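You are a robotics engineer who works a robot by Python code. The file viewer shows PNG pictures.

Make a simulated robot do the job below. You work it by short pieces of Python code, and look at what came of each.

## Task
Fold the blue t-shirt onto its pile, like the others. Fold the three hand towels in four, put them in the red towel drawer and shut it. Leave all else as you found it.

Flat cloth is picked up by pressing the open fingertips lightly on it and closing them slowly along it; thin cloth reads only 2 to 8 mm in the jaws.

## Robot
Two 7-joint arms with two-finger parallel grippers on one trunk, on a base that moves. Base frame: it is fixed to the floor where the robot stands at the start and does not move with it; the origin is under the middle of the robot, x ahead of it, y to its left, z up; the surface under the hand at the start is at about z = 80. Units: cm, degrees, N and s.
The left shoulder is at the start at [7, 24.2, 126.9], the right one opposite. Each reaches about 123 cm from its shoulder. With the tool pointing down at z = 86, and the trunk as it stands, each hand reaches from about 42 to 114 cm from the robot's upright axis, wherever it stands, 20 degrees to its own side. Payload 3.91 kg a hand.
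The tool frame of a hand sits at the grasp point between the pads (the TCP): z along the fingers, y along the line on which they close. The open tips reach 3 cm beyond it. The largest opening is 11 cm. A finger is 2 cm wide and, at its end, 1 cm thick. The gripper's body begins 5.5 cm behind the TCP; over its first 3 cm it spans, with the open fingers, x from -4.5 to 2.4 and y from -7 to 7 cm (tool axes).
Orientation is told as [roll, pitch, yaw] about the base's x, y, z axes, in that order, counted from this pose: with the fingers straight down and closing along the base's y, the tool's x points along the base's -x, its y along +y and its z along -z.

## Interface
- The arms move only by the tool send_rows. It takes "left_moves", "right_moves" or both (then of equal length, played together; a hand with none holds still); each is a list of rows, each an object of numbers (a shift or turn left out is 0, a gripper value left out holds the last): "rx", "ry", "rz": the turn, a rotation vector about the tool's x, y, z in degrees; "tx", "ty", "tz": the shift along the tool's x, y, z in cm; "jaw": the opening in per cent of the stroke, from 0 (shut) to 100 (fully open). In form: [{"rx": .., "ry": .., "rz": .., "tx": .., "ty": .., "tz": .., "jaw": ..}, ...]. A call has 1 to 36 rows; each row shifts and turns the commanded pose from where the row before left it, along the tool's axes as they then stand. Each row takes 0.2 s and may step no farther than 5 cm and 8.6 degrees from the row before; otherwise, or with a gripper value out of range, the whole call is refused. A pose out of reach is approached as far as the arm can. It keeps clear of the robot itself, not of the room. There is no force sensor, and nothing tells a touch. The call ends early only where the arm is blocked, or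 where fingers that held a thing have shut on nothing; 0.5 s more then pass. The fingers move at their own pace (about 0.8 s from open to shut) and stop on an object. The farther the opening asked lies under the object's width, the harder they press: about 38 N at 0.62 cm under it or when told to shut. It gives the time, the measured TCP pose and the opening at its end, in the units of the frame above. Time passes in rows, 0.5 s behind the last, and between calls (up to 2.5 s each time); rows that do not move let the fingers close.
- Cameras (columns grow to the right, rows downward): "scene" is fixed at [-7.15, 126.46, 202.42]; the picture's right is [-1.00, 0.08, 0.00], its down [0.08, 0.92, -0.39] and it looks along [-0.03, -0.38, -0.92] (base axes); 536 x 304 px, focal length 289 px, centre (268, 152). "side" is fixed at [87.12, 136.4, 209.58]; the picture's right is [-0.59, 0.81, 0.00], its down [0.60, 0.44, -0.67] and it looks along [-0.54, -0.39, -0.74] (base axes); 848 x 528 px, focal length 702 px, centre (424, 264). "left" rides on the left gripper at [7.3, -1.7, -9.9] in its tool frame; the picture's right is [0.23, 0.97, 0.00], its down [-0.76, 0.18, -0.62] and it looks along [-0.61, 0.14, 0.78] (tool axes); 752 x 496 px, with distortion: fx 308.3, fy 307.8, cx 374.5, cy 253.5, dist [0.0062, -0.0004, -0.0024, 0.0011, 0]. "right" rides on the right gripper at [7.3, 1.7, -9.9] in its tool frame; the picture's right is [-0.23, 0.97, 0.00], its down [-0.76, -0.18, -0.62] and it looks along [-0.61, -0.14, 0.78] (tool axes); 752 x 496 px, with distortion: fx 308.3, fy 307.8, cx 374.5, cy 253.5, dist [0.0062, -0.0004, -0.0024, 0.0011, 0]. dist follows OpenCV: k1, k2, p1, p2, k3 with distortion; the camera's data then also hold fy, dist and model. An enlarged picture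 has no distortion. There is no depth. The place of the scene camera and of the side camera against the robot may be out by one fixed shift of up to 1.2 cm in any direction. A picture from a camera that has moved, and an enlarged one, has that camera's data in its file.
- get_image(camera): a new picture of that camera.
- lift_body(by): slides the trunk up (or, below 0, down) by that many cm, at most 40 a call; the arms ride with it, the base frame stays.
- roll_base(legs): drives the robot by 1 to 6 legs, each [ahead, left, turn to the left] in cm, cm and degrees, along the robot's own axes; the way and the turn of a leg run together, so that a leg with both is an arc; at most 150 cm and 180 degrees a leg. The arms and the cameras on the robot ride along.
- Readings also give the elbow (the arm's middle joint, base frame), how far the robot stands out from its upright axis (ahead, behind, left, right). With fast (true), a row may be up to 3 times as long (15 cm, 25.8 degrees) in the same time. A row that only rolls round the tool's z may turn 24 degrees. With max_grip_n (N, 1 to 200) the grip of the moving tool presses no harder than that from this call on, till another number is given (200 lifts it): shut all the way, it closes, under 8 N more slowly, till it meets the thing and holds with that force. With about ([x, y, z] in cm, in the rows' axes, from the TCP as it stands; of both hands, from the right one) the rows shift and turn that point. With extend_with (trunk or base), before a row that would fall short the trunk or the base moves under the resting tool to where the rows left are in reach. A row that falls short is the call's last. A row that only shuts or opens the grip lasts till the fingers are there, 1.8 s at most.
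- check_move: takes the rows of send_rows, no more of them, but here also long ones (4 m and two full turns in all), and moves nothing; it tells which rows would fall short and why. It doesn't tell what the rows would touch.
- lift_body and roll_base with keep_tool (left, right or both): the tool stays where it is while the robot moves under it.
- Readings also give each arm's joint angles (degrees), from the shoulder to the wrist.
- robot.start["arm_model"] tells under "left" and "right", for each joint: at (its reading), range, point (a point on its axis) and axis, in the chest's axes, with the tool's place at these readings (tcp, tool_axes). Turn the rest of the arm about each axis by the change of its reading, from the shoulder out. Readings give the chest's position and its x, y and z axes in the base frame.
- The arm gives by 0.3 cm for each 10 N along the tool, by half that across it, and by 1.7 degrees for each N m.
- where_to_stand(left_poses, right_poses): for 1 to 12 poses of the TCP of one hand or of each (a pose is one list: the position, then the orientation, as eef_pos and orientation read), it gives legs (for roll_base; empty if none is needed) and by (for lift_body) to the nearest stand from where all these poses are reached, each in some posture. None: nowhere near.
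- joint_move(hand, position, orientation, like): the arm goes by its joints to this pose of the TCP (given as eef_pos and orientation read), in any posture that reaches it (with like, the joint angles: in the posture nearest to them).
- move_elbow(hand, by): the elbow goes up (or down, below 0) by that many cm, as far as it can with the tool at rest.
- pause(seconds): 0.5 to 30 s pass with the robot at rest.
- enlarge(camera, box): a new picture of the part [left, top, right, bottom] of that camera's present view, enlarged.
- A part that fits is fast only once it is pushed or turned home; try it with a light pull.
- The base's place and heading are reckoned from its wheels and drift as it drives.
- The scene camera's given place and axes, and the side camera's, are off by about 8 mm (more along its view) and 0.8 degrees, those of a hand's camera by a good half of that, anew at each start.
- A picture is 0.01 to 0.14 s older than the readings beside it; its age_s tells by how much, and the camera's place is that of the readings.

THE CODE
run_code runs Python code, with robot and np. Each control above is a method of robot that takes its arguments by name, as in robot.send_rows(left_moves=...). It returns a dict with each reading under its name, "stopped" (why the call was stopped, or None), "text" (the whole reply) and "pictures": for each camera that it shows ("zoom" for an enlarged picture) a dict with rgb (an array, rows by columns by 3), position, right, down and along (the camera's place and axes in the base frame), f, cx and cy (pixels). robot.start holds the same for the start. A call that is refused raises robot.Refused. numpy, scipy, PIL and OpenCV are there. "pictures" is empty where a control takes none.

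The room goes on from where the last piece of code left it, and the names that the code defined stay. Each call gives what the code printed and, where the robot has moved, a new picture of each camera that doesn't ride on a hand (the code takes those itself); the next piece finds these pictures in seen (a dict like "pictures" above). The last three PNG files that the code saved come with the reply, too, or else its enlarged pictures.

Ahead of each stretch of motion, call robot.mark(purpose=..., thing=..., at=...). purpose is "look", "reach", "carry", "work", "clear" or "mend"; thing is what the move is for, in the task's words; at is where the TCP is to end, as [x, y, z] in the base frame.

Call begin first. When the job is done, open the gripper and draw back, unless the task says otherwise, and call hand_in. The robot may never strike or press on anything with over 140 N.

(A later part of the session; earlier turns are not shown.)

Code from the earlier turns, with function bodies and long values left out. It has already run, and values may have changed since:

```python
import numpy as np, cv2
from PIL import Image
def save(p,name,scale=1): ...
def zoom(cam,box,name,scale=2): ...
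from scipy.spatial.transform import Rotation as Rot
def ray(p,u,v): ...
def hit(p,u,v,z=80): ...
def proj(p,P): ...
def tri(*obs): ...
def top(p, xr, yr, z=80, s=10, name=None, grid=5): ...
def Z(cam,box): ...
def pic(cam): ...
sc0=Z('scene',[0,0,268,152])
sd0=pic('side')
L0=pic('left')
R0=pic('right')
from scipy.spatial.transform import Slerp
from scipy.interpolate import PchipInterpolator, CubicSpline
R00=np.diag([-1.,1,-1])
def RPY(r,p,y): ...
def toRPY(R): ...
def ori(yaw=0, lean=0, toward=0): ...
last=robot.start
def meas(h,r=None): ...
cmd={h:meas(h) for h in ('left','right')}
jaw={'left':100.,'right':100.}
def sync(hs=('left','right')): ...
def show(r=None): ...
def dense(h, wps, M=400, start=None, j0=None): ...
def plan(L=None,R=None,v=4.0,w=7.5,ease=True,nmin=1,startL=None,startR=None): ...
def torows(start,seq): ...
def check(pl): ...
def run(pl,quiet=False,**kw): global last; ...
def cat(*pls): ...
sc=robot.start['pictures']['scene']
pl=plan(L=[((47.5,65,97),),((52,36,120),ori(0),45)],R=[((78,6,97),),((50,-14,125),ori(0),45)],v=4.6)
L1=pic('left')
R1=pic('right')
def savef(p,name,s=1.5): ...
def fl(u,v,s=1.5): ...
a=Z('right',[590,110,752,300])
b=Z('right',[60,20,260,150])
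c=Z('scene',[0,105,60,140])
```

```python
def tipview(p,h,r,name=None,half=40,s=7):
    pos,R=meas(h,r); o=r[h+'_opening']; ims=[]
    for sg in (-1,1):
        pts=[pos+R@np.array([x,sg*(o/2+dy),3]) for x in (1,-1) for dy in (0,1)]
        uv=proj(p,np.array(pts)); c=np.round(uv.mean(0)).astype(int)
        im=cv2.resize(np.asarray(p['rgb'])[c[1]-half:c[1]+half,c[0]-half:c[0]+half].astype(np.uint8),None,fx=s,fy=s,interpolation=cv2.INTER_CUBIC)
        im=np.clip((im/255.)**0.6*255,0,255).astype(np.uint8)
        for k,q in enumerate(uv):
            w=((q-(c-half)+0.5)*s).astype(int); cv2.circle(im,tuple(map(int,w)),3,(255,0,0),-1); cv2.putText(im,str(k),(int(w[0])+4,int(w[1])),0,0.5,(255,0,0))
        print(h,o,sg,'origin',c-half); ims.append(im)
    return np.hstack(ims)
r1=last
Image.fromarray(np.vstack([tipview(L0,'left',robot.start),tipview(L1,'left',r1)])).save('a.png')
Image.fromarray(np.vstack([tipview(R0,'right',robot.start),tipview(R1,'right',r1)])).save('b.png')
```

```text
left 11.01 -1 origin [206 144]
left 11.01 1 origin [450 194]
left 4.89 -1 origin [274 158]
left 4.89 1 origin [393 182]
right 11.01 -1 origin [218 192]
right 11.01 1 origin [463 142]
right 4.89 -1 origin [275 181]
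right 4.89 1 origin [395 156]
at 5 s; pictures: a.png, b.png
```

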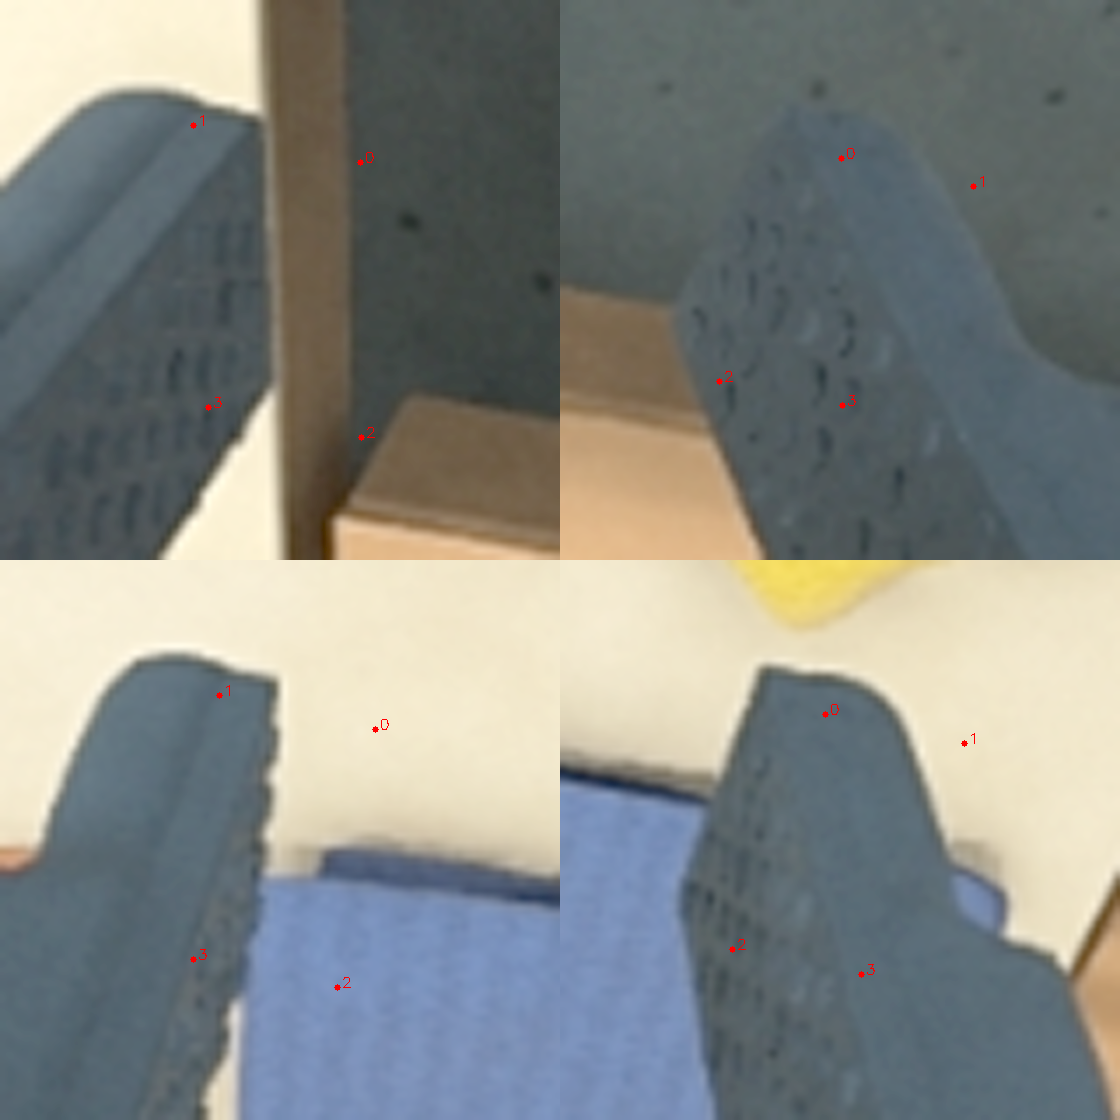

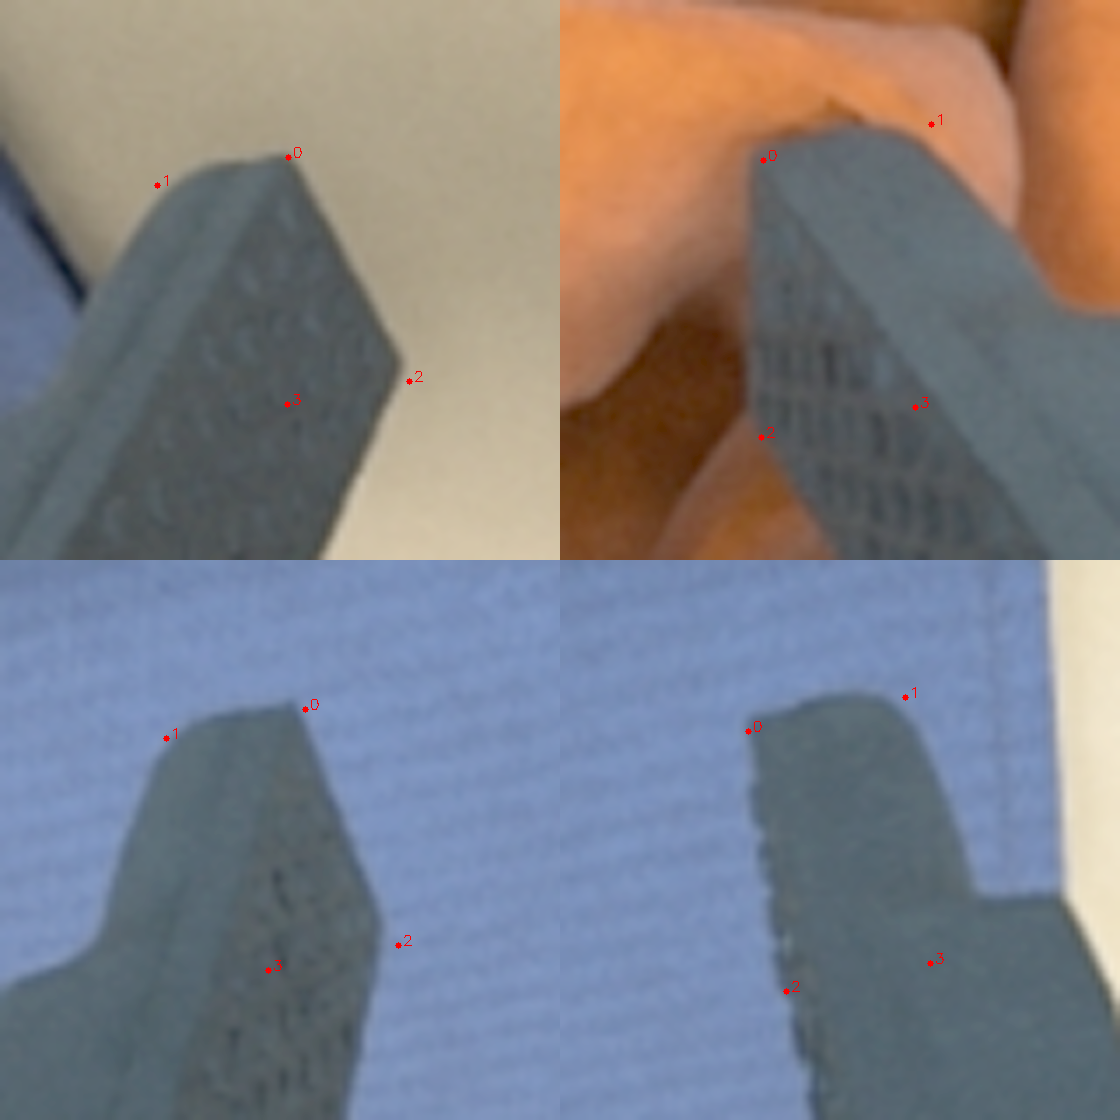

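```python
from scipy.optimize import least_squares
def corr(p,c):
    q=dict(p); A=np.array([p['right'],p['down'],p['along']],float).T
    U,_,Vt=np.linalg.svd(A); A=U@Vt
    B=A@Rot.from_rotvec(np.radians(c[3:6])).as_matrix()
    q['position']=np.array(p['position'])+A@c[:3]; q['right'],q['down'],q['along']=B.T; return q
def tv(p,xr1,yr1,s,c,r): return proj(p,np.array([xr1-r/s,yr1-c/s,80.]))
obs=[]
for k,c,r in [('hn',283,680),('gA',202,598),('oT',217,366),('oC',40,446)]: obs.append((k,'right',R1,tv(R1,125,30,9,c,r)))
obs.append(('oT','right',R0,np.array([493/1.5,338/1.5])))
obs.append(('logo','right',a,np.array(fl(213,275)))); obs.append(('Lc','right',a,np.array(fl(23,407)))); obs.append(('oC','right',a,np.array(fl(562,515))))
for k,c,r in [('hf',741,235),('gA',666,599),('oT',686,360),('gB',412,701),('yC',213,568),('logo',326,278),('Lc',272,340)]: obs.append((k,'left',L1,tv(L1,125,80,9,c,r)))
for k,c,r in [('hn',835,685),('hf',833,182),('gA',747,591),('oT',779,325),('gB',460,707),('logo',392,235),('Lc',335,303),('oC',558,424)]: obs.append((k,'scene',sc0,tv(sc0,120,80,10,c,r)))
for k,c,r in [('hn',809,701),('gA',724,608),('gB',440,716),('yC',225,568),('Lc',323,334),('oC',540,436)]: obs.append((k,'side',sd0,tv(sd0,120,80,10,c,r)))
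tips=[]
def tp(h,p,r,sg,x,org,px):
    pos,R=meas(h,r); o=r[h+'_opening']; tips.append((h,p,pos+R@np.array([x,sg*o/2,3]),np.array(org)+np.array(px)/7-0.5))
s0=robot.start
tp('left',L0,s0,-1,1,(206,144),(262,119)); tp('left',L0,s0,1,1,(450,194),(793-560,106)); tp('left',L0,s0,1,-1,(450,194),(673-560,318))
tp('left',L1,r1,-1,1,(274,158),(279,680-560)); tp('left',L1,r1,1,1,(393,182),(762-560,665-560)); tp('left',L1,r1,1,-1,(393,182),(680-560,890-560))
tp('right',R0,s0,-1,1,(218,192),(290,152)); tp('right',R0,s0,-1,-1,(218,192),(404,365)); tp('right',R0,s0,1,1,(463,142),(750-560,147)); tp('right',R0,s0,1,-1,(463,142),(748-560,418))
tp('right',R1,r1,-1,1,(275,181),(294,700-560)); tp('right',R1,r1,-1,-1,(275,181),(383,925-560)); tp('right',R1,r1,1,1,(395,156),(748-560,716-560))
cams=['left','right','scene','side']; keys=sorted({o[0] for o in obs})
X0=[hit(o[2],*o[3]) for k in keys for o in [next(o for o in obs if o[0]==k)]]
def res(x):
    C={c:x[6*i:6*i+6] for i,c in enumerate(cams)}; X=x[24:].reshape(-1,3); e=[]
    for k,c,p,uv in obs:
        o,d=ray(corr(p,C[c]),*uv); v=X[keys.index(k)]-o; e+=list((v-d*(v@d))/0.15)
    for h,p,P,uv in tips:
        o,d=ray(corr(p,C[h]),*uv); v=P-o; e+=list((v-d*(v@d))/0.07)
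    for c in cams: e+=list(C[c]/(np.array([.3]*3+[.35]*3) if c in('left','right') else np.array([.7,.7,1.,.6,.6,.6])))
    e.append((X[keys.index('hn'),2]-X[keys.index('hf'),2])/0.05); e.append((X[keys.index('hf'),0]-99.1)/0.3);e.append((X[keys.index('hf'),1]+1.25)/0.3)
    return np.array(e)
s=least_squares(res,np.r_[np.zeros(24),np.ravel(X0)])
CAL={c:s.x[6*i:6*i+6] for i,c in enumerate(cams)}
np.set_printoptions(precision=2,suppress=True,linewidth=160)
print(CAL,s.cost); print(dict(zip(keys,s.x[24:].reshape(-1,3))))
def pic(cam): return corr(robot.get_image(camera=cam)['pictures'][cam],CAL[cam])
def Z(cam,box): return corr(robot.enlarge(camera=cam,box=box)['pictures']['zoom'],CAL[cam])
sc1=Z('scene',[0,20,180,140]); top(sc1,(60,120),(15,70),83.3,16,'a.png')
top(corr(R1,CAL['right']),(30,105),(-80,5),80.2,13,'b.png')
```

```text
{'left': array([ 0.29,  0.16,  0.3 , -0.53,  0.57,  0.75]), 'right': array([ 0.09,  0.07, -0.06, -0.14, -0.11, -0.12]), 'scene': array([ 0.11, -0.11, -0.62, -0.65,  0.48,  0.19]), 'side': array([ 0.13, -0.11,  1.04,  0.32, -0.14, -0.54])} 20.546170051090762
{'Lc': array([85.61, 49.96, 82.95]), 'gA': array([58.76,  7.5 , 79.9 ]), 'gB': array([47.7 , 35.49, 79.64]), 'hf': array([99.21, -1.24, 79.59]), 'hn': array([49.56, -1.42, 79.59]), 'logo': array([92.09, 44.33, 82.89]), 'oC': array([75.81, 25.82, 79.63]), 'oT': array([84.11,  5.68, 80.96]), 'yC': array([62.46, 57.52, 80.33])}
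at 5 s; pictures: a.png, b.png
```

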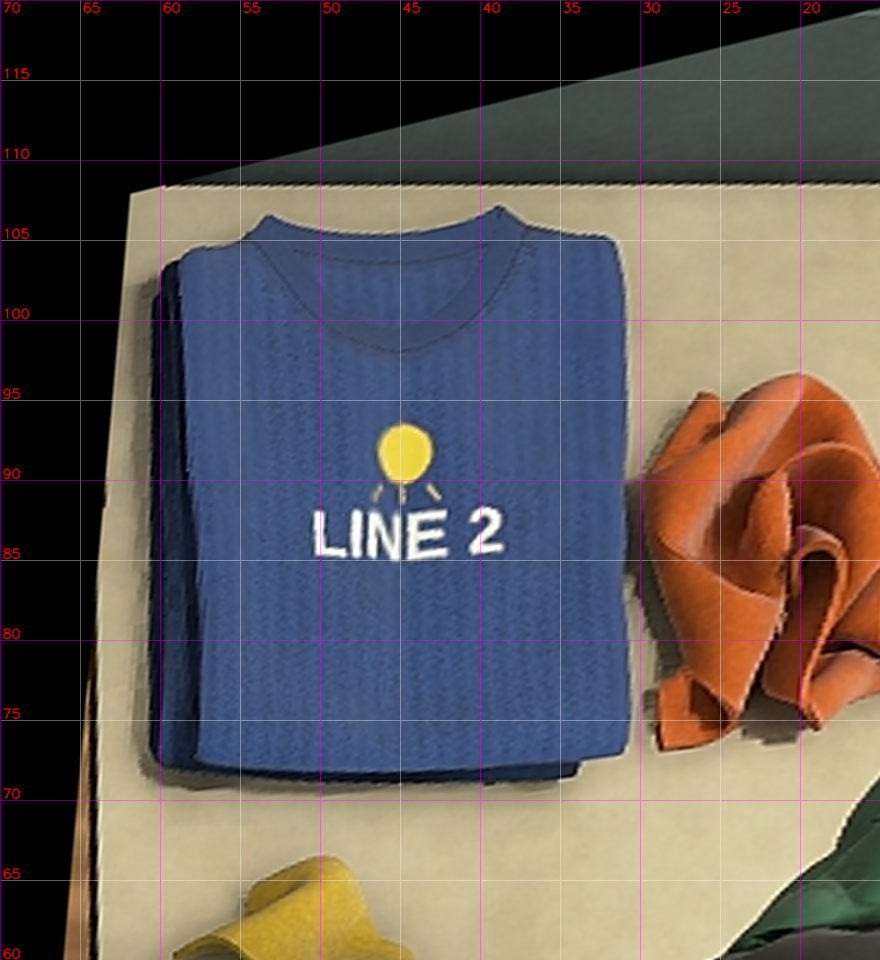

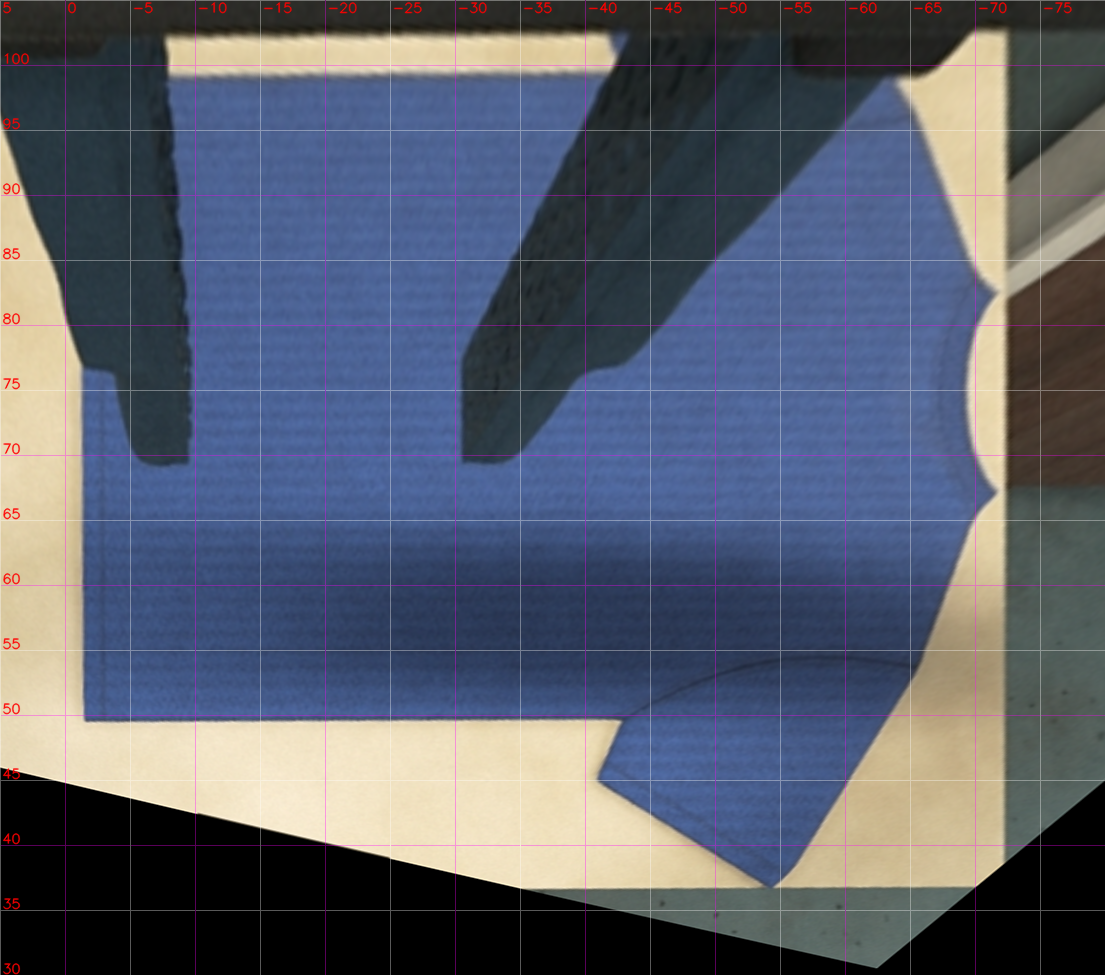

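```python
AM=robot.start['arm_model']
def fk(h,q,full=False):
    m=AM[h]; T=np.eye(4); pts=[]
    for a0,qq,pt,ax in zip(m['at'],q,m['point'],m['axis']):
        pts.append(T[:3,:3]@np.array(pt)+T[:3,3])
        ax=np.array(ax)/np.linalg.norm(ax); R=Rot.from_rotvec(ax*np.radians(qq-a0)).as_matrix()
        A=np.eye(4);A[:3,:3]=R;A[:3,3]=np.array(pt)-R@np.array(pt); T=T@A
    p=T[:3,:3]@np.array(m['tcp'])+T[:3,3]; R=T[:3,:3]@np.array(m['tool_axes']).T
    return (p,R,np.array(pts)) if full else (p,R)
for h in ('left','right'):
    p,R=fk(h,last[h+'_joint angles']); C=np.array(last['chest axes']).T
    print(C@p+last['chest position'],toRPY(C@R))
def arc(p0,p1,H,n=8):
    p0=np.array(p0,float);p1=np.array(p1,float)
    out=[]
    for k in range(1,n+1):
        a=np.pi*k/n; s=(1-np.cos(a))/2; out.append((p0+(p1-p0)*s+np.array([0,0,H*np.sin(a)]),s))
    return out
def vcheck(off,L,R):
    o=np.array(off,float)
    f=lambda W:[(np.array(w[0])-o,)+tuple(w[1:]) for w in W] if W else None
    return check(plan(L=f(L),R=f(R),v=4.8,w=8))
for off in [(4,-27,0),(6,-27,0)]:
    print(off)
    vcheck(off,[((96,-4.5,90),ori(-90)),((98,-4.5,82.5),),((88,-4.5,90),),((79,-4.5,84),ori(-90,45,0))],
               [((107,-51.5,90),ori(90)),((109.4,-51.5,82.5),),((88,-51.5,99),),((68,-51.5,84),ori(90,45,0))])
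    vcheck(off,[((52,-4.5,90),ori(-90)),((51,-4.5,82.5),),((61,-4.5,90),),((70,-4.5,84),ori(-90,45,180))],
               [((42,-51.5,90),ori(90)),((39.8,-51.5,82.5),),((61,-51.5,99),),((81,-51.5,84),ori(90,45,180))])
```

```text
[ 51.01  35.32 120.76] [ 0.28 -0.66  0.13]
[ 48.94 -14.71 125.52] [ 0.39 -0.38  0.06]
(4, -27, 0)
29 rows; left hand would fall short: row 12, 13, 14, 15, 16, 17 (row 12: joint 1, 2 at its end (1 is at the shoulder); short by 1.5 cm and 2.0 degrees; another posture of the arm reaches the last pose; with extend_with the robot looks for a place from which the rows are in reach)
26 rows; left hand would fall short: row 23, 24, 25, 26 (row 23: joint 1, 2 at its end (1 is at the shoulder); short by 1.6 cm and 6.0 degrees; another posture of the arm reaches the last pose; with extend_with the robot looks for a place from which the rows are in reach)
right hand would fall short: row 6, 7, 8, 9, 10, 11, 12, 13 (row 6: joint 4 at its end (1 is at the shoulder); short by 3.5 cm and 8.0 degrees; another posture of the arm reaches the last pose; with extend_with the robot looks for a place from which the rows are in reach)
(6, -27, 0)
28 rows; left hand would fall short: row 12, 13, 14, 15, 16 (row 12: joint 1, 2 at its end (1 is at the shoulder); short by 2.5 cm and 4.0 degrees; another posture of the arm reaches the last pose; with extend_with the robot looks for a place from which the rows are in reach)
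26 rows; left hand would fall short: row 23, 24, 25, 26 (row 23: joint 1, 2 at its end (1 is at the shoulder); short by 1.1 cm and 4.0 degrees; another posture of the arm reaches the last pose; with extend_with the robot looks for a place from which the rows are in reach)
right hand would fall short: row 5, 6, 7, 8, 9, 10, 11, 12, 13 (row 5: joint 4 at its end (1 is at the shoulder); short by 2.3 cm and 5.0 degrees; another posture of the arm reaches the last pose; with extend_with the robot looks for a place from which the rows are in reach)
at 5 s; pictures: scene, side
```

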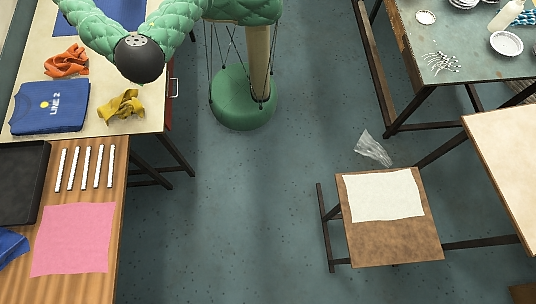

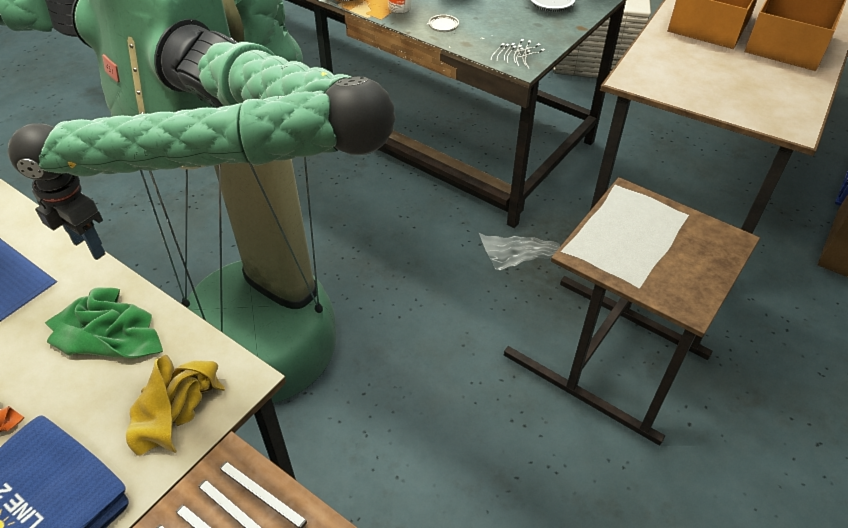

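```python
QN=np.array([40,30,-50,90,60,-80,0.])
def ik(h,p,R,base=(0,0,0),cz=126.85,q0=None,wreg=1.0):
    b=np.array([base[0],base[1],0.]); Rz=Rot.from_euler('z',base[2],degrees=True).as_matrix()
    pc=Rz.T@(np.array(p,float)-b)-np.array([1.7,0.7,cz-0.6]); Rc=Rz.T@R
    rg=np.array(AM[h]['range']); mid=rg.mean(1); hw=(rg[:,1]-rg[:,0])/2
    def f(q):
        a,B=fk(h,q); return np.r_[(a-pc)*3,np.degrees(Rot.from_matrix(B@Rc.T).as_rotvec()),wreg*((q-mid)/hw)**4]
    s=least_squares(f,np.clip(QN if q0 is None else q0,rg[:,0]+1,rg[:,1]-1),bounds=(rg[:,0],rg[:,1]),max_nfev=80)
    el=Rz@(fk(h,s.x,True)[2][3]+np.array([1.7,0.7,cz-0.6]))+b
    return s.x,np.linalg.norm(s.fun[:3])/3,np.linalg.norm(s.fun[3:6]),el
def ikl(h,poses,base,cz=126.85,q0=None):
    q=q0
    for p,R in poses:
        q,e,a,el=ik(h,p,R,base,cz,q); print(h,np.array(p),np.round(q),'err %.1f %.1f'%(e,a),np.round(el))
for base in [(3,-25,0)]:
    ikl('left',[((98,-4.5,82.5),ori(-90)),((79,-4.5,84),ori(-90,45,0)),((51,-4.5,82.5),ori(-90)),((70,-4.5,84),ori(-90,45,180))],base)
    ikl('left',[((98,-4.5,82.5),ori(90)),((79,-4.5,84),ori(90,45,0)),((51,-4.5,82.5),ori(90)),((70,-4.5,84),ori(90,45,180))],base)
    ikl('right',[((109.4,-51.5,82.5),ori(90)),((68,-51.5,84),ori(90,45,0)),((39.8,-51.5,82.5),ori(90)),((61,-51.5,99),ori(90)),((81,-51.5,84),ori(90,45,180))],base)
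    ikl('right',[((109.4,-51.5,82.5),ori(-90)),((68,-51.5,84),ori(-90,45,0)),((39.8,-51.5,82.5),ori(-90)),((81,-51.5,84),ori(-90,45,180))],base)
```

```text
left [98.  -4.5 82.5] [ 74.  30. -91.  67.  81. -77. -51.] err 0.0 0.0 [ 58.  23. 113.]
left [79.  -4.5 84. ] [ 46.  49. -71. 115.  17. -69. -19.] err 0.0 0.0 [ 39.  38. 101.]
left [51.  -4.5 82.5] [ 62.  58. -95. 134.  60. -81. -10.] err 0.0 0.0 [ 39.  43. 112.]
left [70.  -4.5 84. ] [  81.   39. -109.   91.  118.  -94.  -42.] err 0.0 0.0 [ 54.  30. 119.]
left [98.  -4.5 82.5] [ 67.  29. -77.  67.  71. -83. 127.] err 0.0 0.0 [ 56.  22. 108.]
left [79.  -4.5 84. ] [ 15.  26. -26. 115.   8. -77. 125.] err 0.0 0.0 [27. 22. 80.]
left [51.  -4.5 82.5] [ 31.  53. -60. 134.  53. -97. 159.] err 0.0 0.0 [31. 41. 98.]
left [70.  -4.5 84. ] [  83.   38. -112.   91.  119.  -93.  138.] err 0.0 0.0 [ 55.  30. 120.]
right [109.4 -51.5  82.5] [ 74.  18. -84.  34.  80. -78. -74.] err 0.0 0.0 [ 62. -62. 112.]
right [ 68.  -51.5  84. ] [ 36.  61. -66. 128.  13. -68. -17.] err 0.0 0.0 [ 29. -94. 103.]
right [ 39.8 -51.5  82.5] [ 53.  70. -94. 144.  53. -79. -12.] err 0.7 1.7 [ 28. -99. 113.]
right [ 61.  -51.5  99. ] [ 87.  63. -97. 130.  82. -83. -23.] err 0.0 0.0 [ 38. -96. 124.]
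right [ 81.  -51.5  84. ] [  83.   34. -113.   72.  120. -100.  -56.] err 0.0 0.0 [ 57. -76. 120.]
right [109.4 -51.5  82.5] [ 73.  17. -81.  34.  78. -79. 106.] err 0.0 0.0 [ 61. -62. 112.]
right [ 68.  -51.5  84. ] [ -1.  27. -13. 128.   8. -77. 117.] err 0.0 0.0 [ 14. -72.  77.]
right [ 39.8 -51.5  82.5] [  9.  63. -44. 144.  49. -95. 156.] err 0.7 1.7 [ 18. -96. 100.]
right [ 81.  -51.5  84. ] [  84.   34. -114.   72.  120. -100.  124.] err 0.0 0.0 [ 57. -76. 120.]
at 5 s; pictures: none, as the robot has not moved
```

```python
def do(r):
    global last
    last=r; sync(); show(); return r
robot.mark(purpose='reach',thing='blue t-shirt',at=[97,-4.5,95])
do(robot.roll_base(legs=[[2,-25,0]]))
do(robot.joint_move(hand='left',position=[97.5,-4.5,95],orientation=[0,0,-90],like=[72,30,-88,67,78,-80,-51]))
robot.mark(purpose='reach',thing='blue t-shirt',at=[108,-52,93])
pl=plan(R=[((85,-49,106),ori(50)),((108,-52,93),ori(90),36)],v=4.7,w=8)
run(pl)
L2=pic('left');R2=pic('right')
top(L2,(80,118),(-35,10),79.7,20,'a.png'); top(R2,(85,120),(-70,-25),79.7,20,'b.png')
```

```text
left [53.98, 10.75, 120.19] [0.2, -0.2, 0.1] open 4.89 err [0. 0. 0.] q [-26.8, 110.6, 36.9, 134.7, 108.4, -82.9, 54.8] elbow [21.3, 49.2, 144.4]
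right [51.89, -39.28, 125.1] [0.2, 0.1, -0.1] open 4.89 err [0. 0. 0.] q [97.5, 49.2, -73.1, 135.4, 109.5, -101.8, 88.9] elbow [46.4, -87.8, 132.9]
t 7.1 base [1.7, -24.78, 0.1] chest [2.91, -24.88, 126.82] stopped: None
left [97.48, -4.55, 95.04] [0.0, 0.1, -89.8] open 4.89 err [0. 0. 0.] q [77.7, 32.0, -82.0, 72.7, 79.2, -87.9, -49.5] elbow [55.9, 24.9, 117.3]
right [51.88, -39.26, 125.07] [0.2, 0.1, 0.0] open 4.89 err [0. 0. 0.] q [97.7, 49.2, -73.0, 135.8, 109.6, -101.8, 89.3] elbow [46.5, -87.8, 133.1]
t 14.5 base [1.7, -24.75, 0.1] chest [3.3, -24.92, 126.87] stopped: None
left [97.55, -4.42, 94.88] [-0.1, 0.1, -89.7] open 4.89 err [ 0.07  0.13 -0.16] q [77.7, 32.3, -81.9, 73.3, 79.2, -87.9, -49.2] elbow [55.8, 25.1, 117.3]
right [107.58, -52.07, 92.97] [0.9, -0.4, 89.6] open 4.2 err [-0.42 -0.07 -0.03] q [80.1, 24.2, -84.5, 46.9, 82.9, -84.8, -67.1] elbow [59.11, -67.9, 118.4]
t 18.3 base [1.7, -24.75, 0.2] chest [3.69, -24.8, 126.79] stopped: stopped in row 16 (right hand): the arm was blocked; the commanded pose is now the measured one
time: 18.3
left_eef_pos: [97.55, -4.42, 94.88]
left_orientation: [-0.1, 0.1, -89.7]
left_opening: 4.89
left_joint angles: [77.7, 32.3, -81.9, 73.3, 79.2, -87.9, -49.2]
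left_elbow: [55.8, 25.1, 117.3]
right_eef_pos: [107.58, -52.07, 92.97]
right_orientation: [0.9, -0.4, 89.6]
right_opening: 4.2
right_joint angles: [80.1, 24.2, -84.5, 46.9, 82.9, -84.8, -67.1]
right_elbow: [59.11, -67.9, 118.4]
right joints allow a turn about the tool's z of: [240.0, -100.0]
trunk travel left (down, up): [-71.4, 22.6]
robot x, y, heading: [1.7, -24.75, 0.2]
stands out: [111.0, 27.0, 59.0, 51.0]
chest position: [3.69, -24.8, 126.79]
chest axes: [[0.9999, -0.0005, -0.0133], [0.0005, 1.0, -0.0003], [0.0133, 0.0003, 0.9999]]
stopped in row 16 (right hand): the arm was blocked; the commanded pose is now the measured one
Traceback (most recent call last):
  File "code11", line 10, in <module>
    run(pl)
    ~~~^^^^
  File "code4", line 65, in run
    show(); print(r['text']); sync(pl.keys()); raise RuntimeError('stopped')
                                               ^^^^^^^^^^^^^^^^^^^^^^^^^^^^^
RuntimeError: stopped
at 18 s; pictures: scene, side
```

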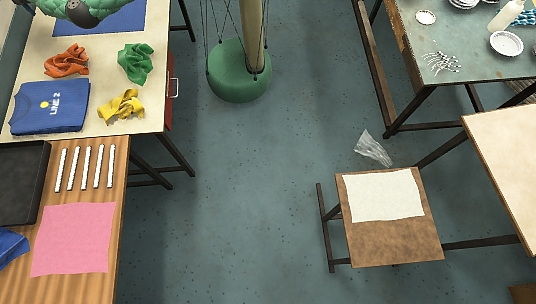

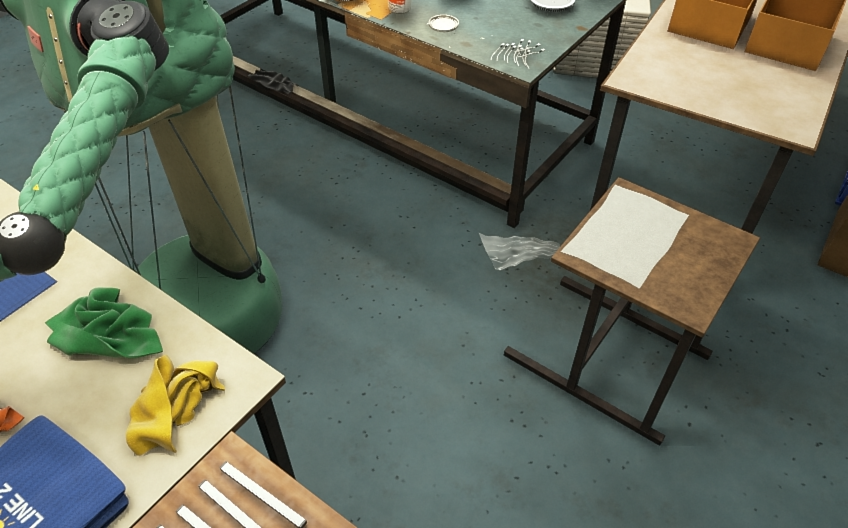

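```python
L2=pic('left');R2=pic('right')
savef(R2,'r.png'); savef(L2,'l.png')
for q in [(15,62),(5,100),(30,18)]: print(hit(corr(sc,CAL['scene']),*q,0))
z=Z('scene',[0,0,80,120]); save(z,'a.png',2)
```

```text
[193.84 -57.54   0.  ]
[192.91 -19.2   -0.  ]
[ 191.92 -107.94    0.  ]
at 18 s; pictures: r.png, l.png, a.png
```

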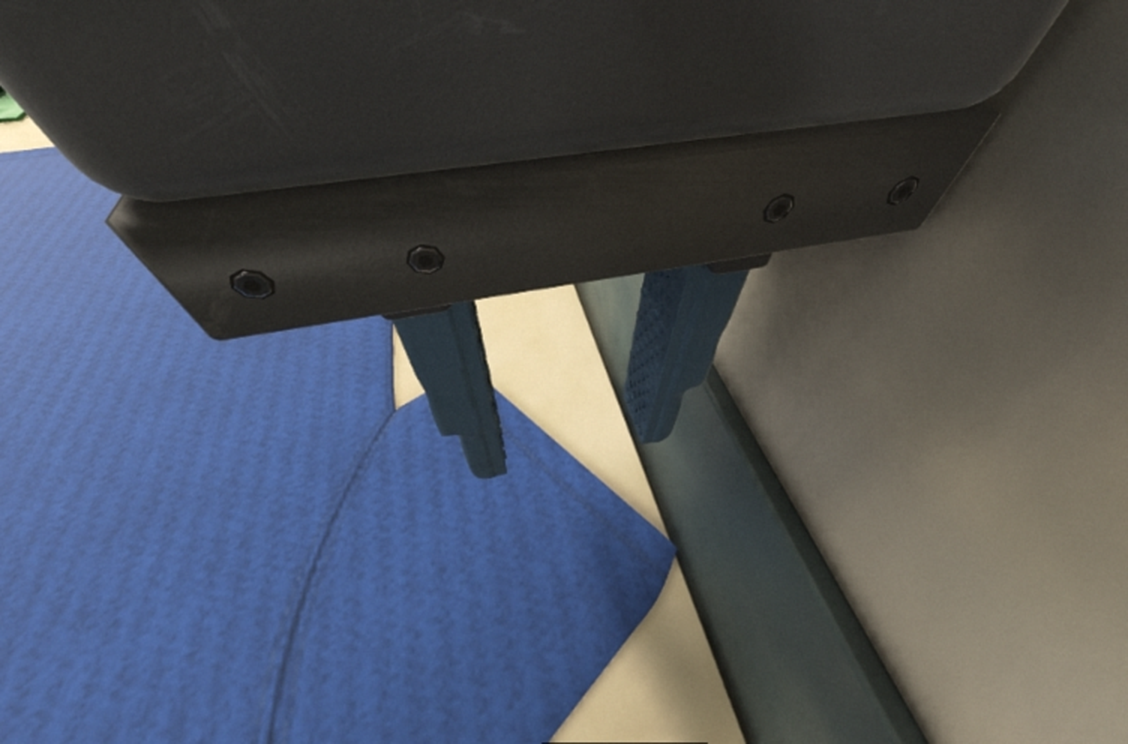

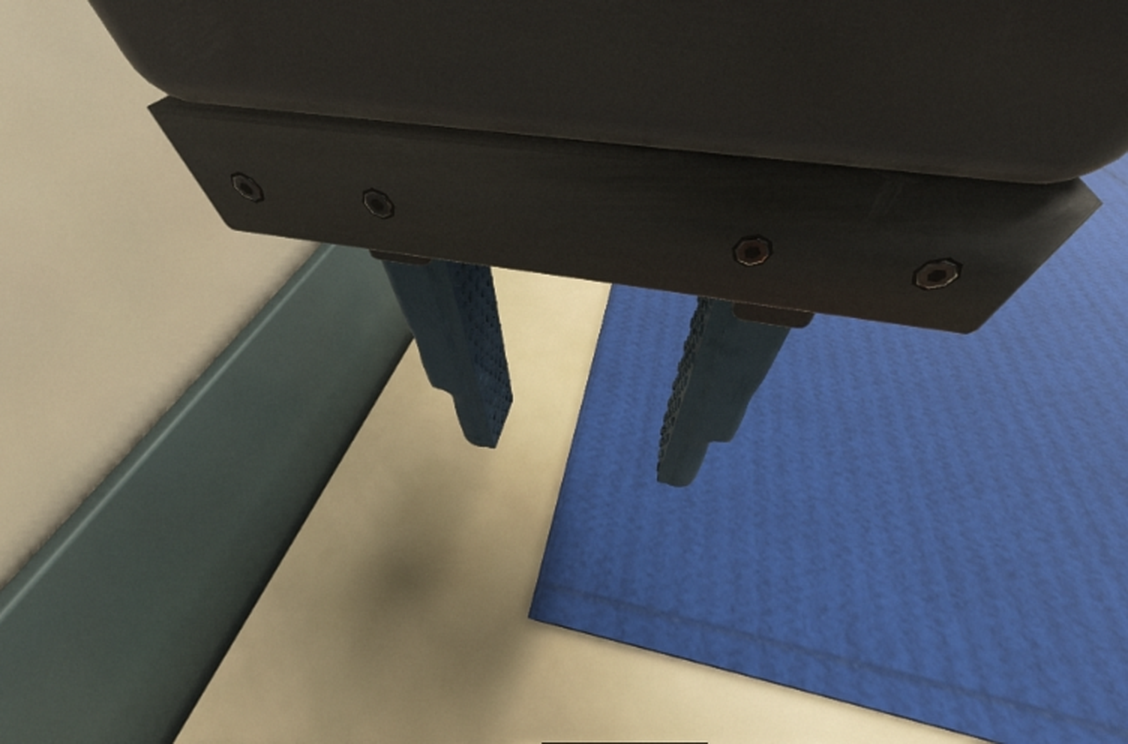

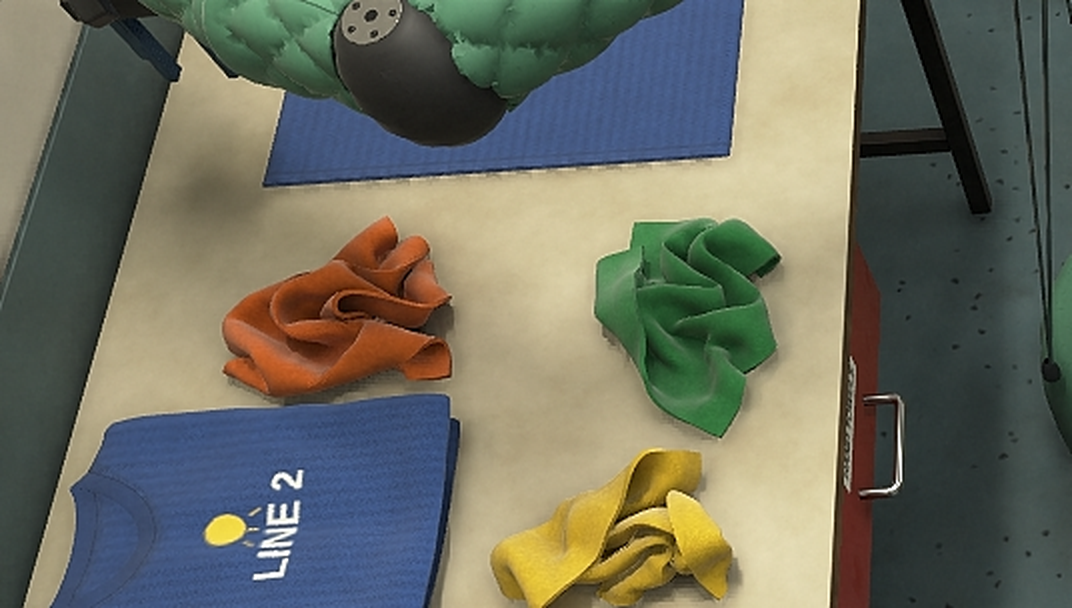

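```python
def hitx(p,u,v,x):
    o,d=ray(p,u,v); return o+d*(x-o[0])/d[0]
print('table back edge',hit(R2,*fl(745,742),79.6),hit(R2,*fl(577,287),79.6),hit(L2,*fl(175,742),79.6),hit(L2,*fl(413,338),79.6))
print('upstand top',hitx(R2,*fl(895,742),112.3),hitx(L2,*fl(3,618),112.3))
print('wall line',hit(R2,*fl(928,742),89.6),hit(L2,*fl(3,588),89.6))
R1c=corr(R1,CAL['right'])
for n,p,q in [('tip',R2,(676,549)),('armpit',R2,(395,410)),('hemfar',L2,(529,617))]: print(n,hit(p,*fl(*q),79.5),hit(p,*fl(*q),80))
top(L2,(80,118),(-35,10),79.7,20,'a.png'); top(R2,(85,120),(-70,-25),79.7,20,'b.png')
```

```text
table back edge [112.29 -61.02  79.6 ] [112.45 -34.16  79.6 ] [112.31   6.37  79.6 ] [112.44 -16.91  79.6 ]
upstand top [112.3  -60.95  90.46] [112.3    3.57  90.05]
wall line [113.45 -61.22  89.6 ] [113.6    2.96  89.6 ]
tip [112.46 -53.62  79.5 ] [112.32 -53.75  80.  ]
armpit [ 99.1  -41.99  79.5 ] [ 99.24 -42.36  80.  ]
hemfar [99.14 -1.38 79.5 ] [99.08 -1.3  80.  ]
at 18 s; pictures: a.png, b.png
```

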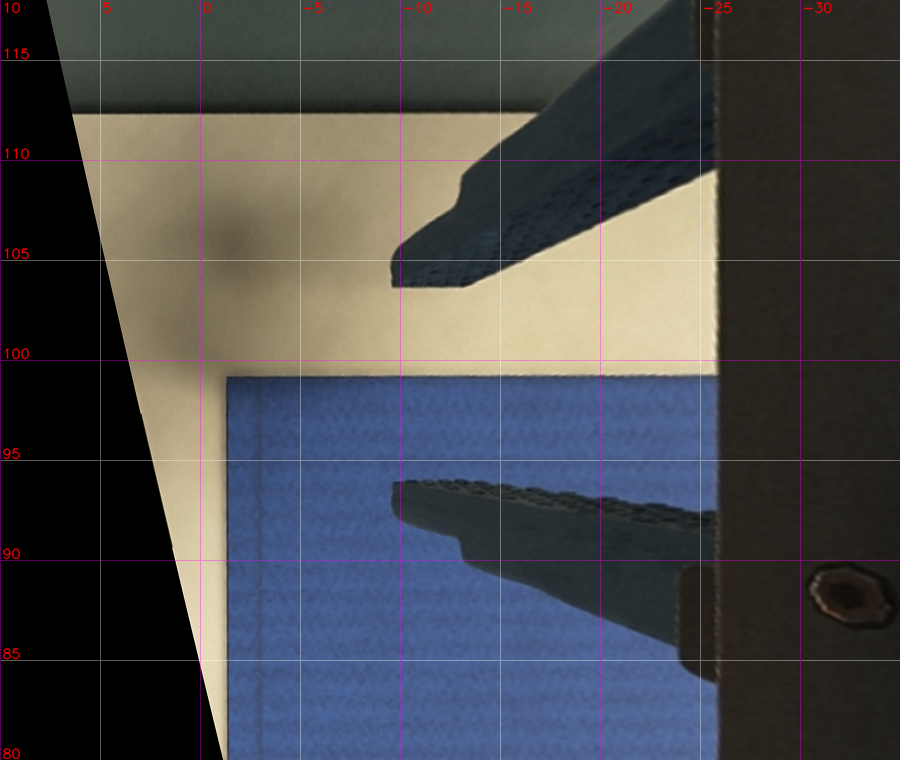

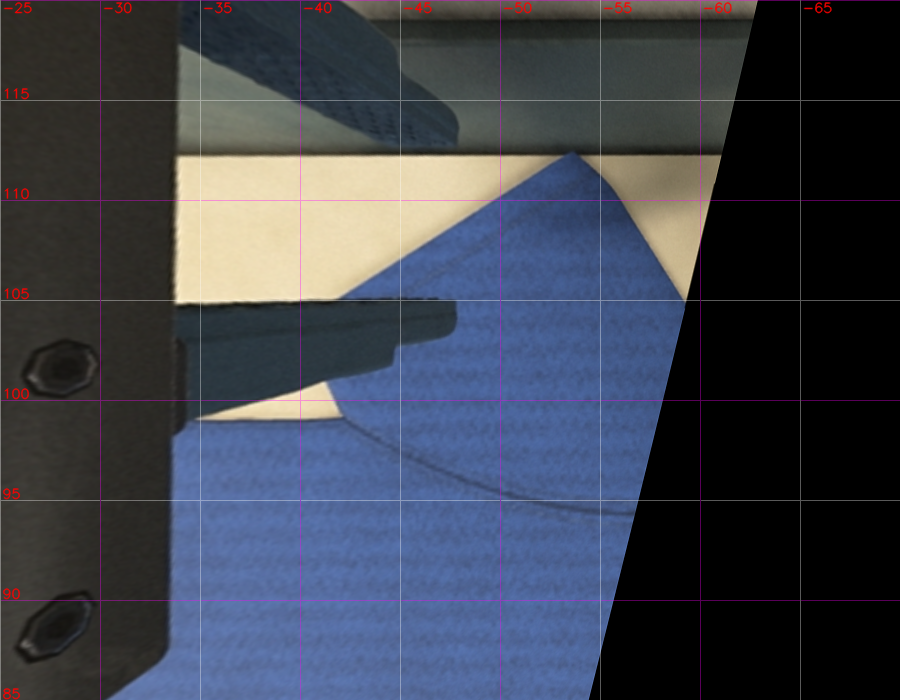

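```python
def T(tip,R,j=None): return (np.array(tip,float)-3*R[:,2],R,j)
def tipof(h): p,R=meas(h); return p+3*R[:,2]
def J(cm): return cm/11.01*100
robot.mark(purpose='reach',thing='blue t-shirt',at=[108.4,-52.4,82.8])
Rr=ori(0,15,0); Rl=ori(-90)
pl=plan(L=[T((97.5,-4.5,89),Rl),T((97.5,-4.5,85),Rl,J(4.2)),T((97.5,-4.5,83),Rl),T((97.5,-4.5,81),Rl)],
        R=[T((103.5,-52,89.5),ori(75,3,0)),T((105.5,-52.4,86),ori(15,15,0),J(4.2)),T((108.6,-52.4,83.5),Rr),T((109.2,-52.4,81.2),Rr)],v=3,w=8)
run(pl)
run(plan(L=[T((97.5,-4.5,79.6),Rl)],R=[T((109.2,-52.4,79.85),Rr)],v=0.6))
L3=pic('left');R3=pic('right'); savef(L3,'l.png'); savef(R3,'r.png')
```

```text
left [97.53, -4.41, 83.85] [-0.2, 0.1, -89.7] open 4.29 err [ 0.03  0.09 -0.15] q [72.2, 30.1, -84.1, 68.3, 76.4, -81.1, -51.2] elbow [55.5, 23.3, 112.3]
right [108.39, -52.45, 84.22] [-0.4, -15.1, 0.2] open 4.2 err [-0.03 -0.05  0.12] q [72.0, 27.5, -80.4, 54.2, 68.6, -67.7, 28.1] elbow [56.4, -70.9, 112.0]
t 22.2 base [1.7, -24.75, 0.2] chest [3.59, -24.85, 126.73] stopped: None
left [97.56, -4.41, 83.29] [-0.6, 0.1, -89.7] open 4.32 err [0.06 0.09 0.69] q [71.7, 29.4, -83.9, 66.6, 76.6, -81.1, -52.2] elbow [55.6, 22.7, 111.9]
right [108.34, -52.51, 83.37] [-0.2, -15.1, 0.1] open 3.93 err [-0.08 -0.11  0.62] q [71.3, 26.7, -80.1, 52.4, 68.6, -67.0, 27.2] elbow [56.5, -70.2, 111.5]
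t 23.4 base [1.69, -24.75, 0.1] chest [3.16, -24.85, 126.78] stopped: None
at 23 s; pictures: scene, side, l.png, r.png
```

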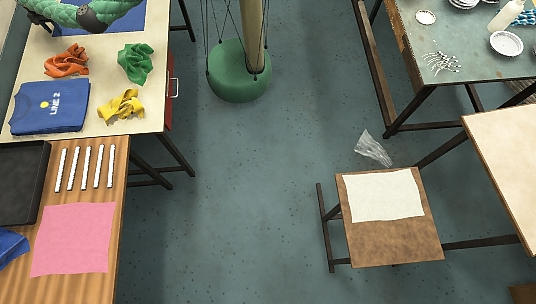

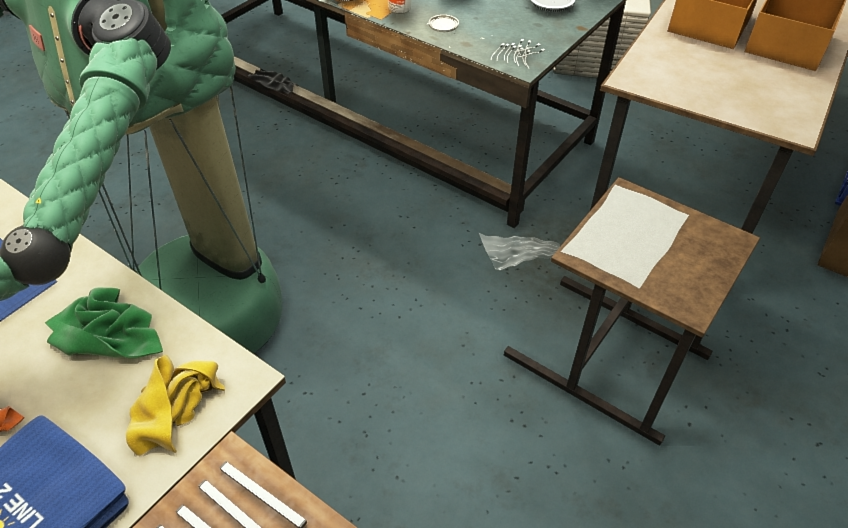

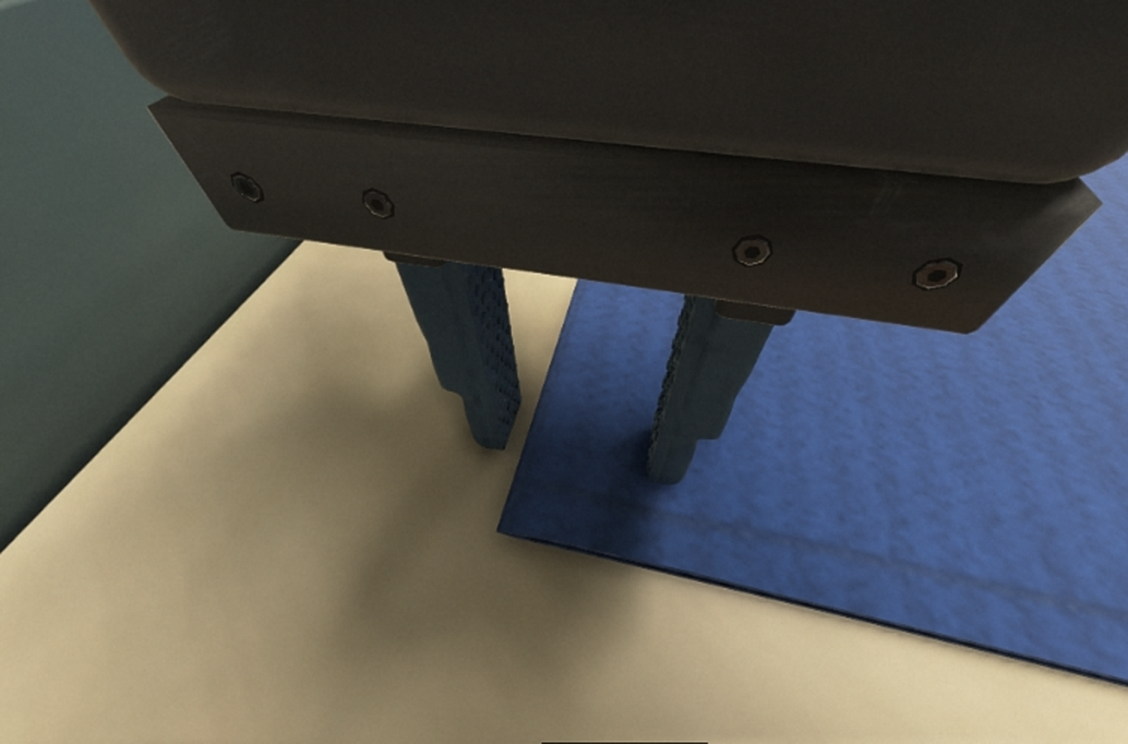

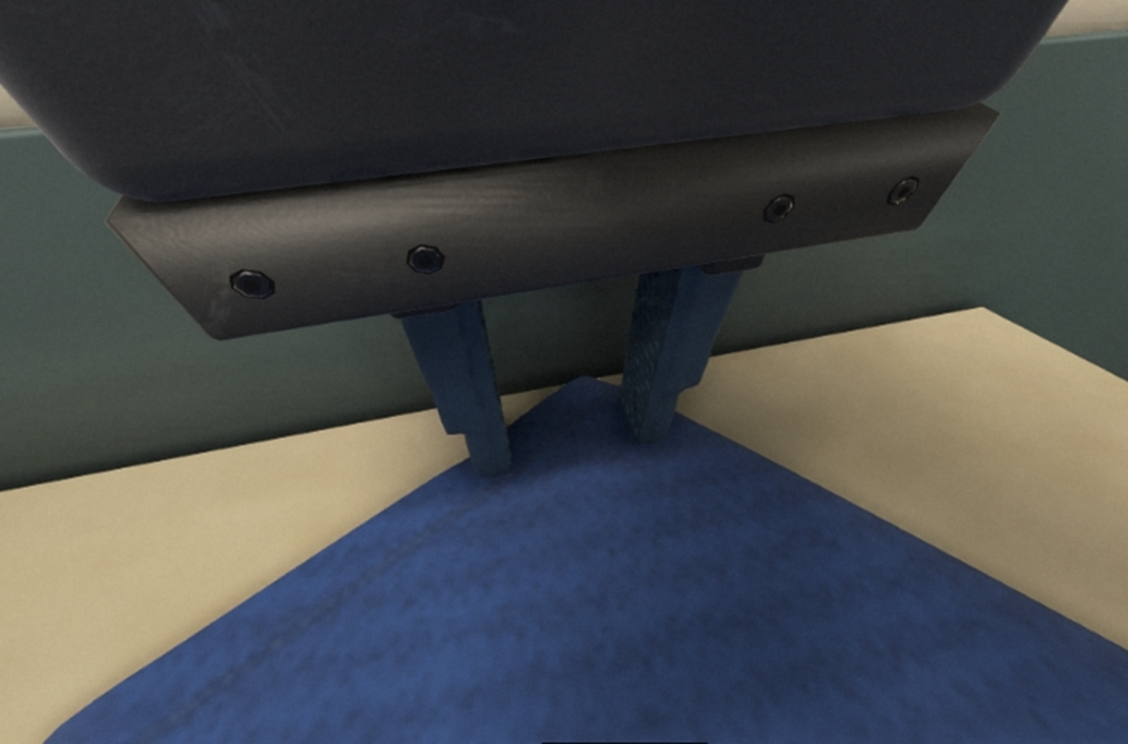

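```python
ZT=80.0
robot.mark(purpose='work',thing='blue t-shirt',at=[95.6,-4.5,83.2])
def lin(h,targets,start=None):
    # targets: list of ((pos,R,jaw),nrows)
    p,R=start[:2] if start else cmd[h]; j=start[2] if start else jaw[h]; out=[]
    for (q,Q,k),n in targets:
        Q=R if Q is None else Q; k=j if k is None else k; q=p if q is None else np.array(q,float)
        s=Slerp([0,1],Rot.from_matrix([R,Q]))
        for i in range(1,n+1): a=i/n; out.append((p+(q-p)*a,s(a).as_matrix(),j+(k-j)*a))
        p,R,j=q,Q,k
    return out
run({'left':lin('left',[(T((97.45,-4.5,80.1),Rl,J(4.1)),1),(T((95.55,-4.5,80.1),Rl,0),9),((None,None,0),1)]),
     'right':lin('right',[(T((109.2,-52.4,80.1),Rr,J(3.8)),1),(T((109.2,-52.4,80.1),Rr,0),9),((None,None,0),1)])})
L3=pic('left');R3=pic('right'); savef(Z('left',[230,100,530,300]),'l.png',1.2); savef(Z('right',[230,100,530,300]),'r.png',1.2)
```

```text
left [95.62, -4.41, 83.34] [0.0, -0.2, -89.8] open 0.39 err [0.07 0.09 0.24] q [71.1, 31.7, -83.6, 71.7, 75.7, -80.9, -49.6] elbow [54.5, 24.7, 111.71]
right [108.41, -52.51, 83.39] [-0.2, -15.0, -0.1] open 0.36 err [-0.01 -0.11  0.39] q [71.3, 26.9, -79.9, 52.9, 68.4, -67.2, 27.6] elbow [56.4, -70.4, 111.5]
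t 25.8 base [1.7, -24.75, 0.1] chest [3.4, -24.84, 126.74] stopped: None
at 26 s; pictures: scene, side, l.png, r.png
```

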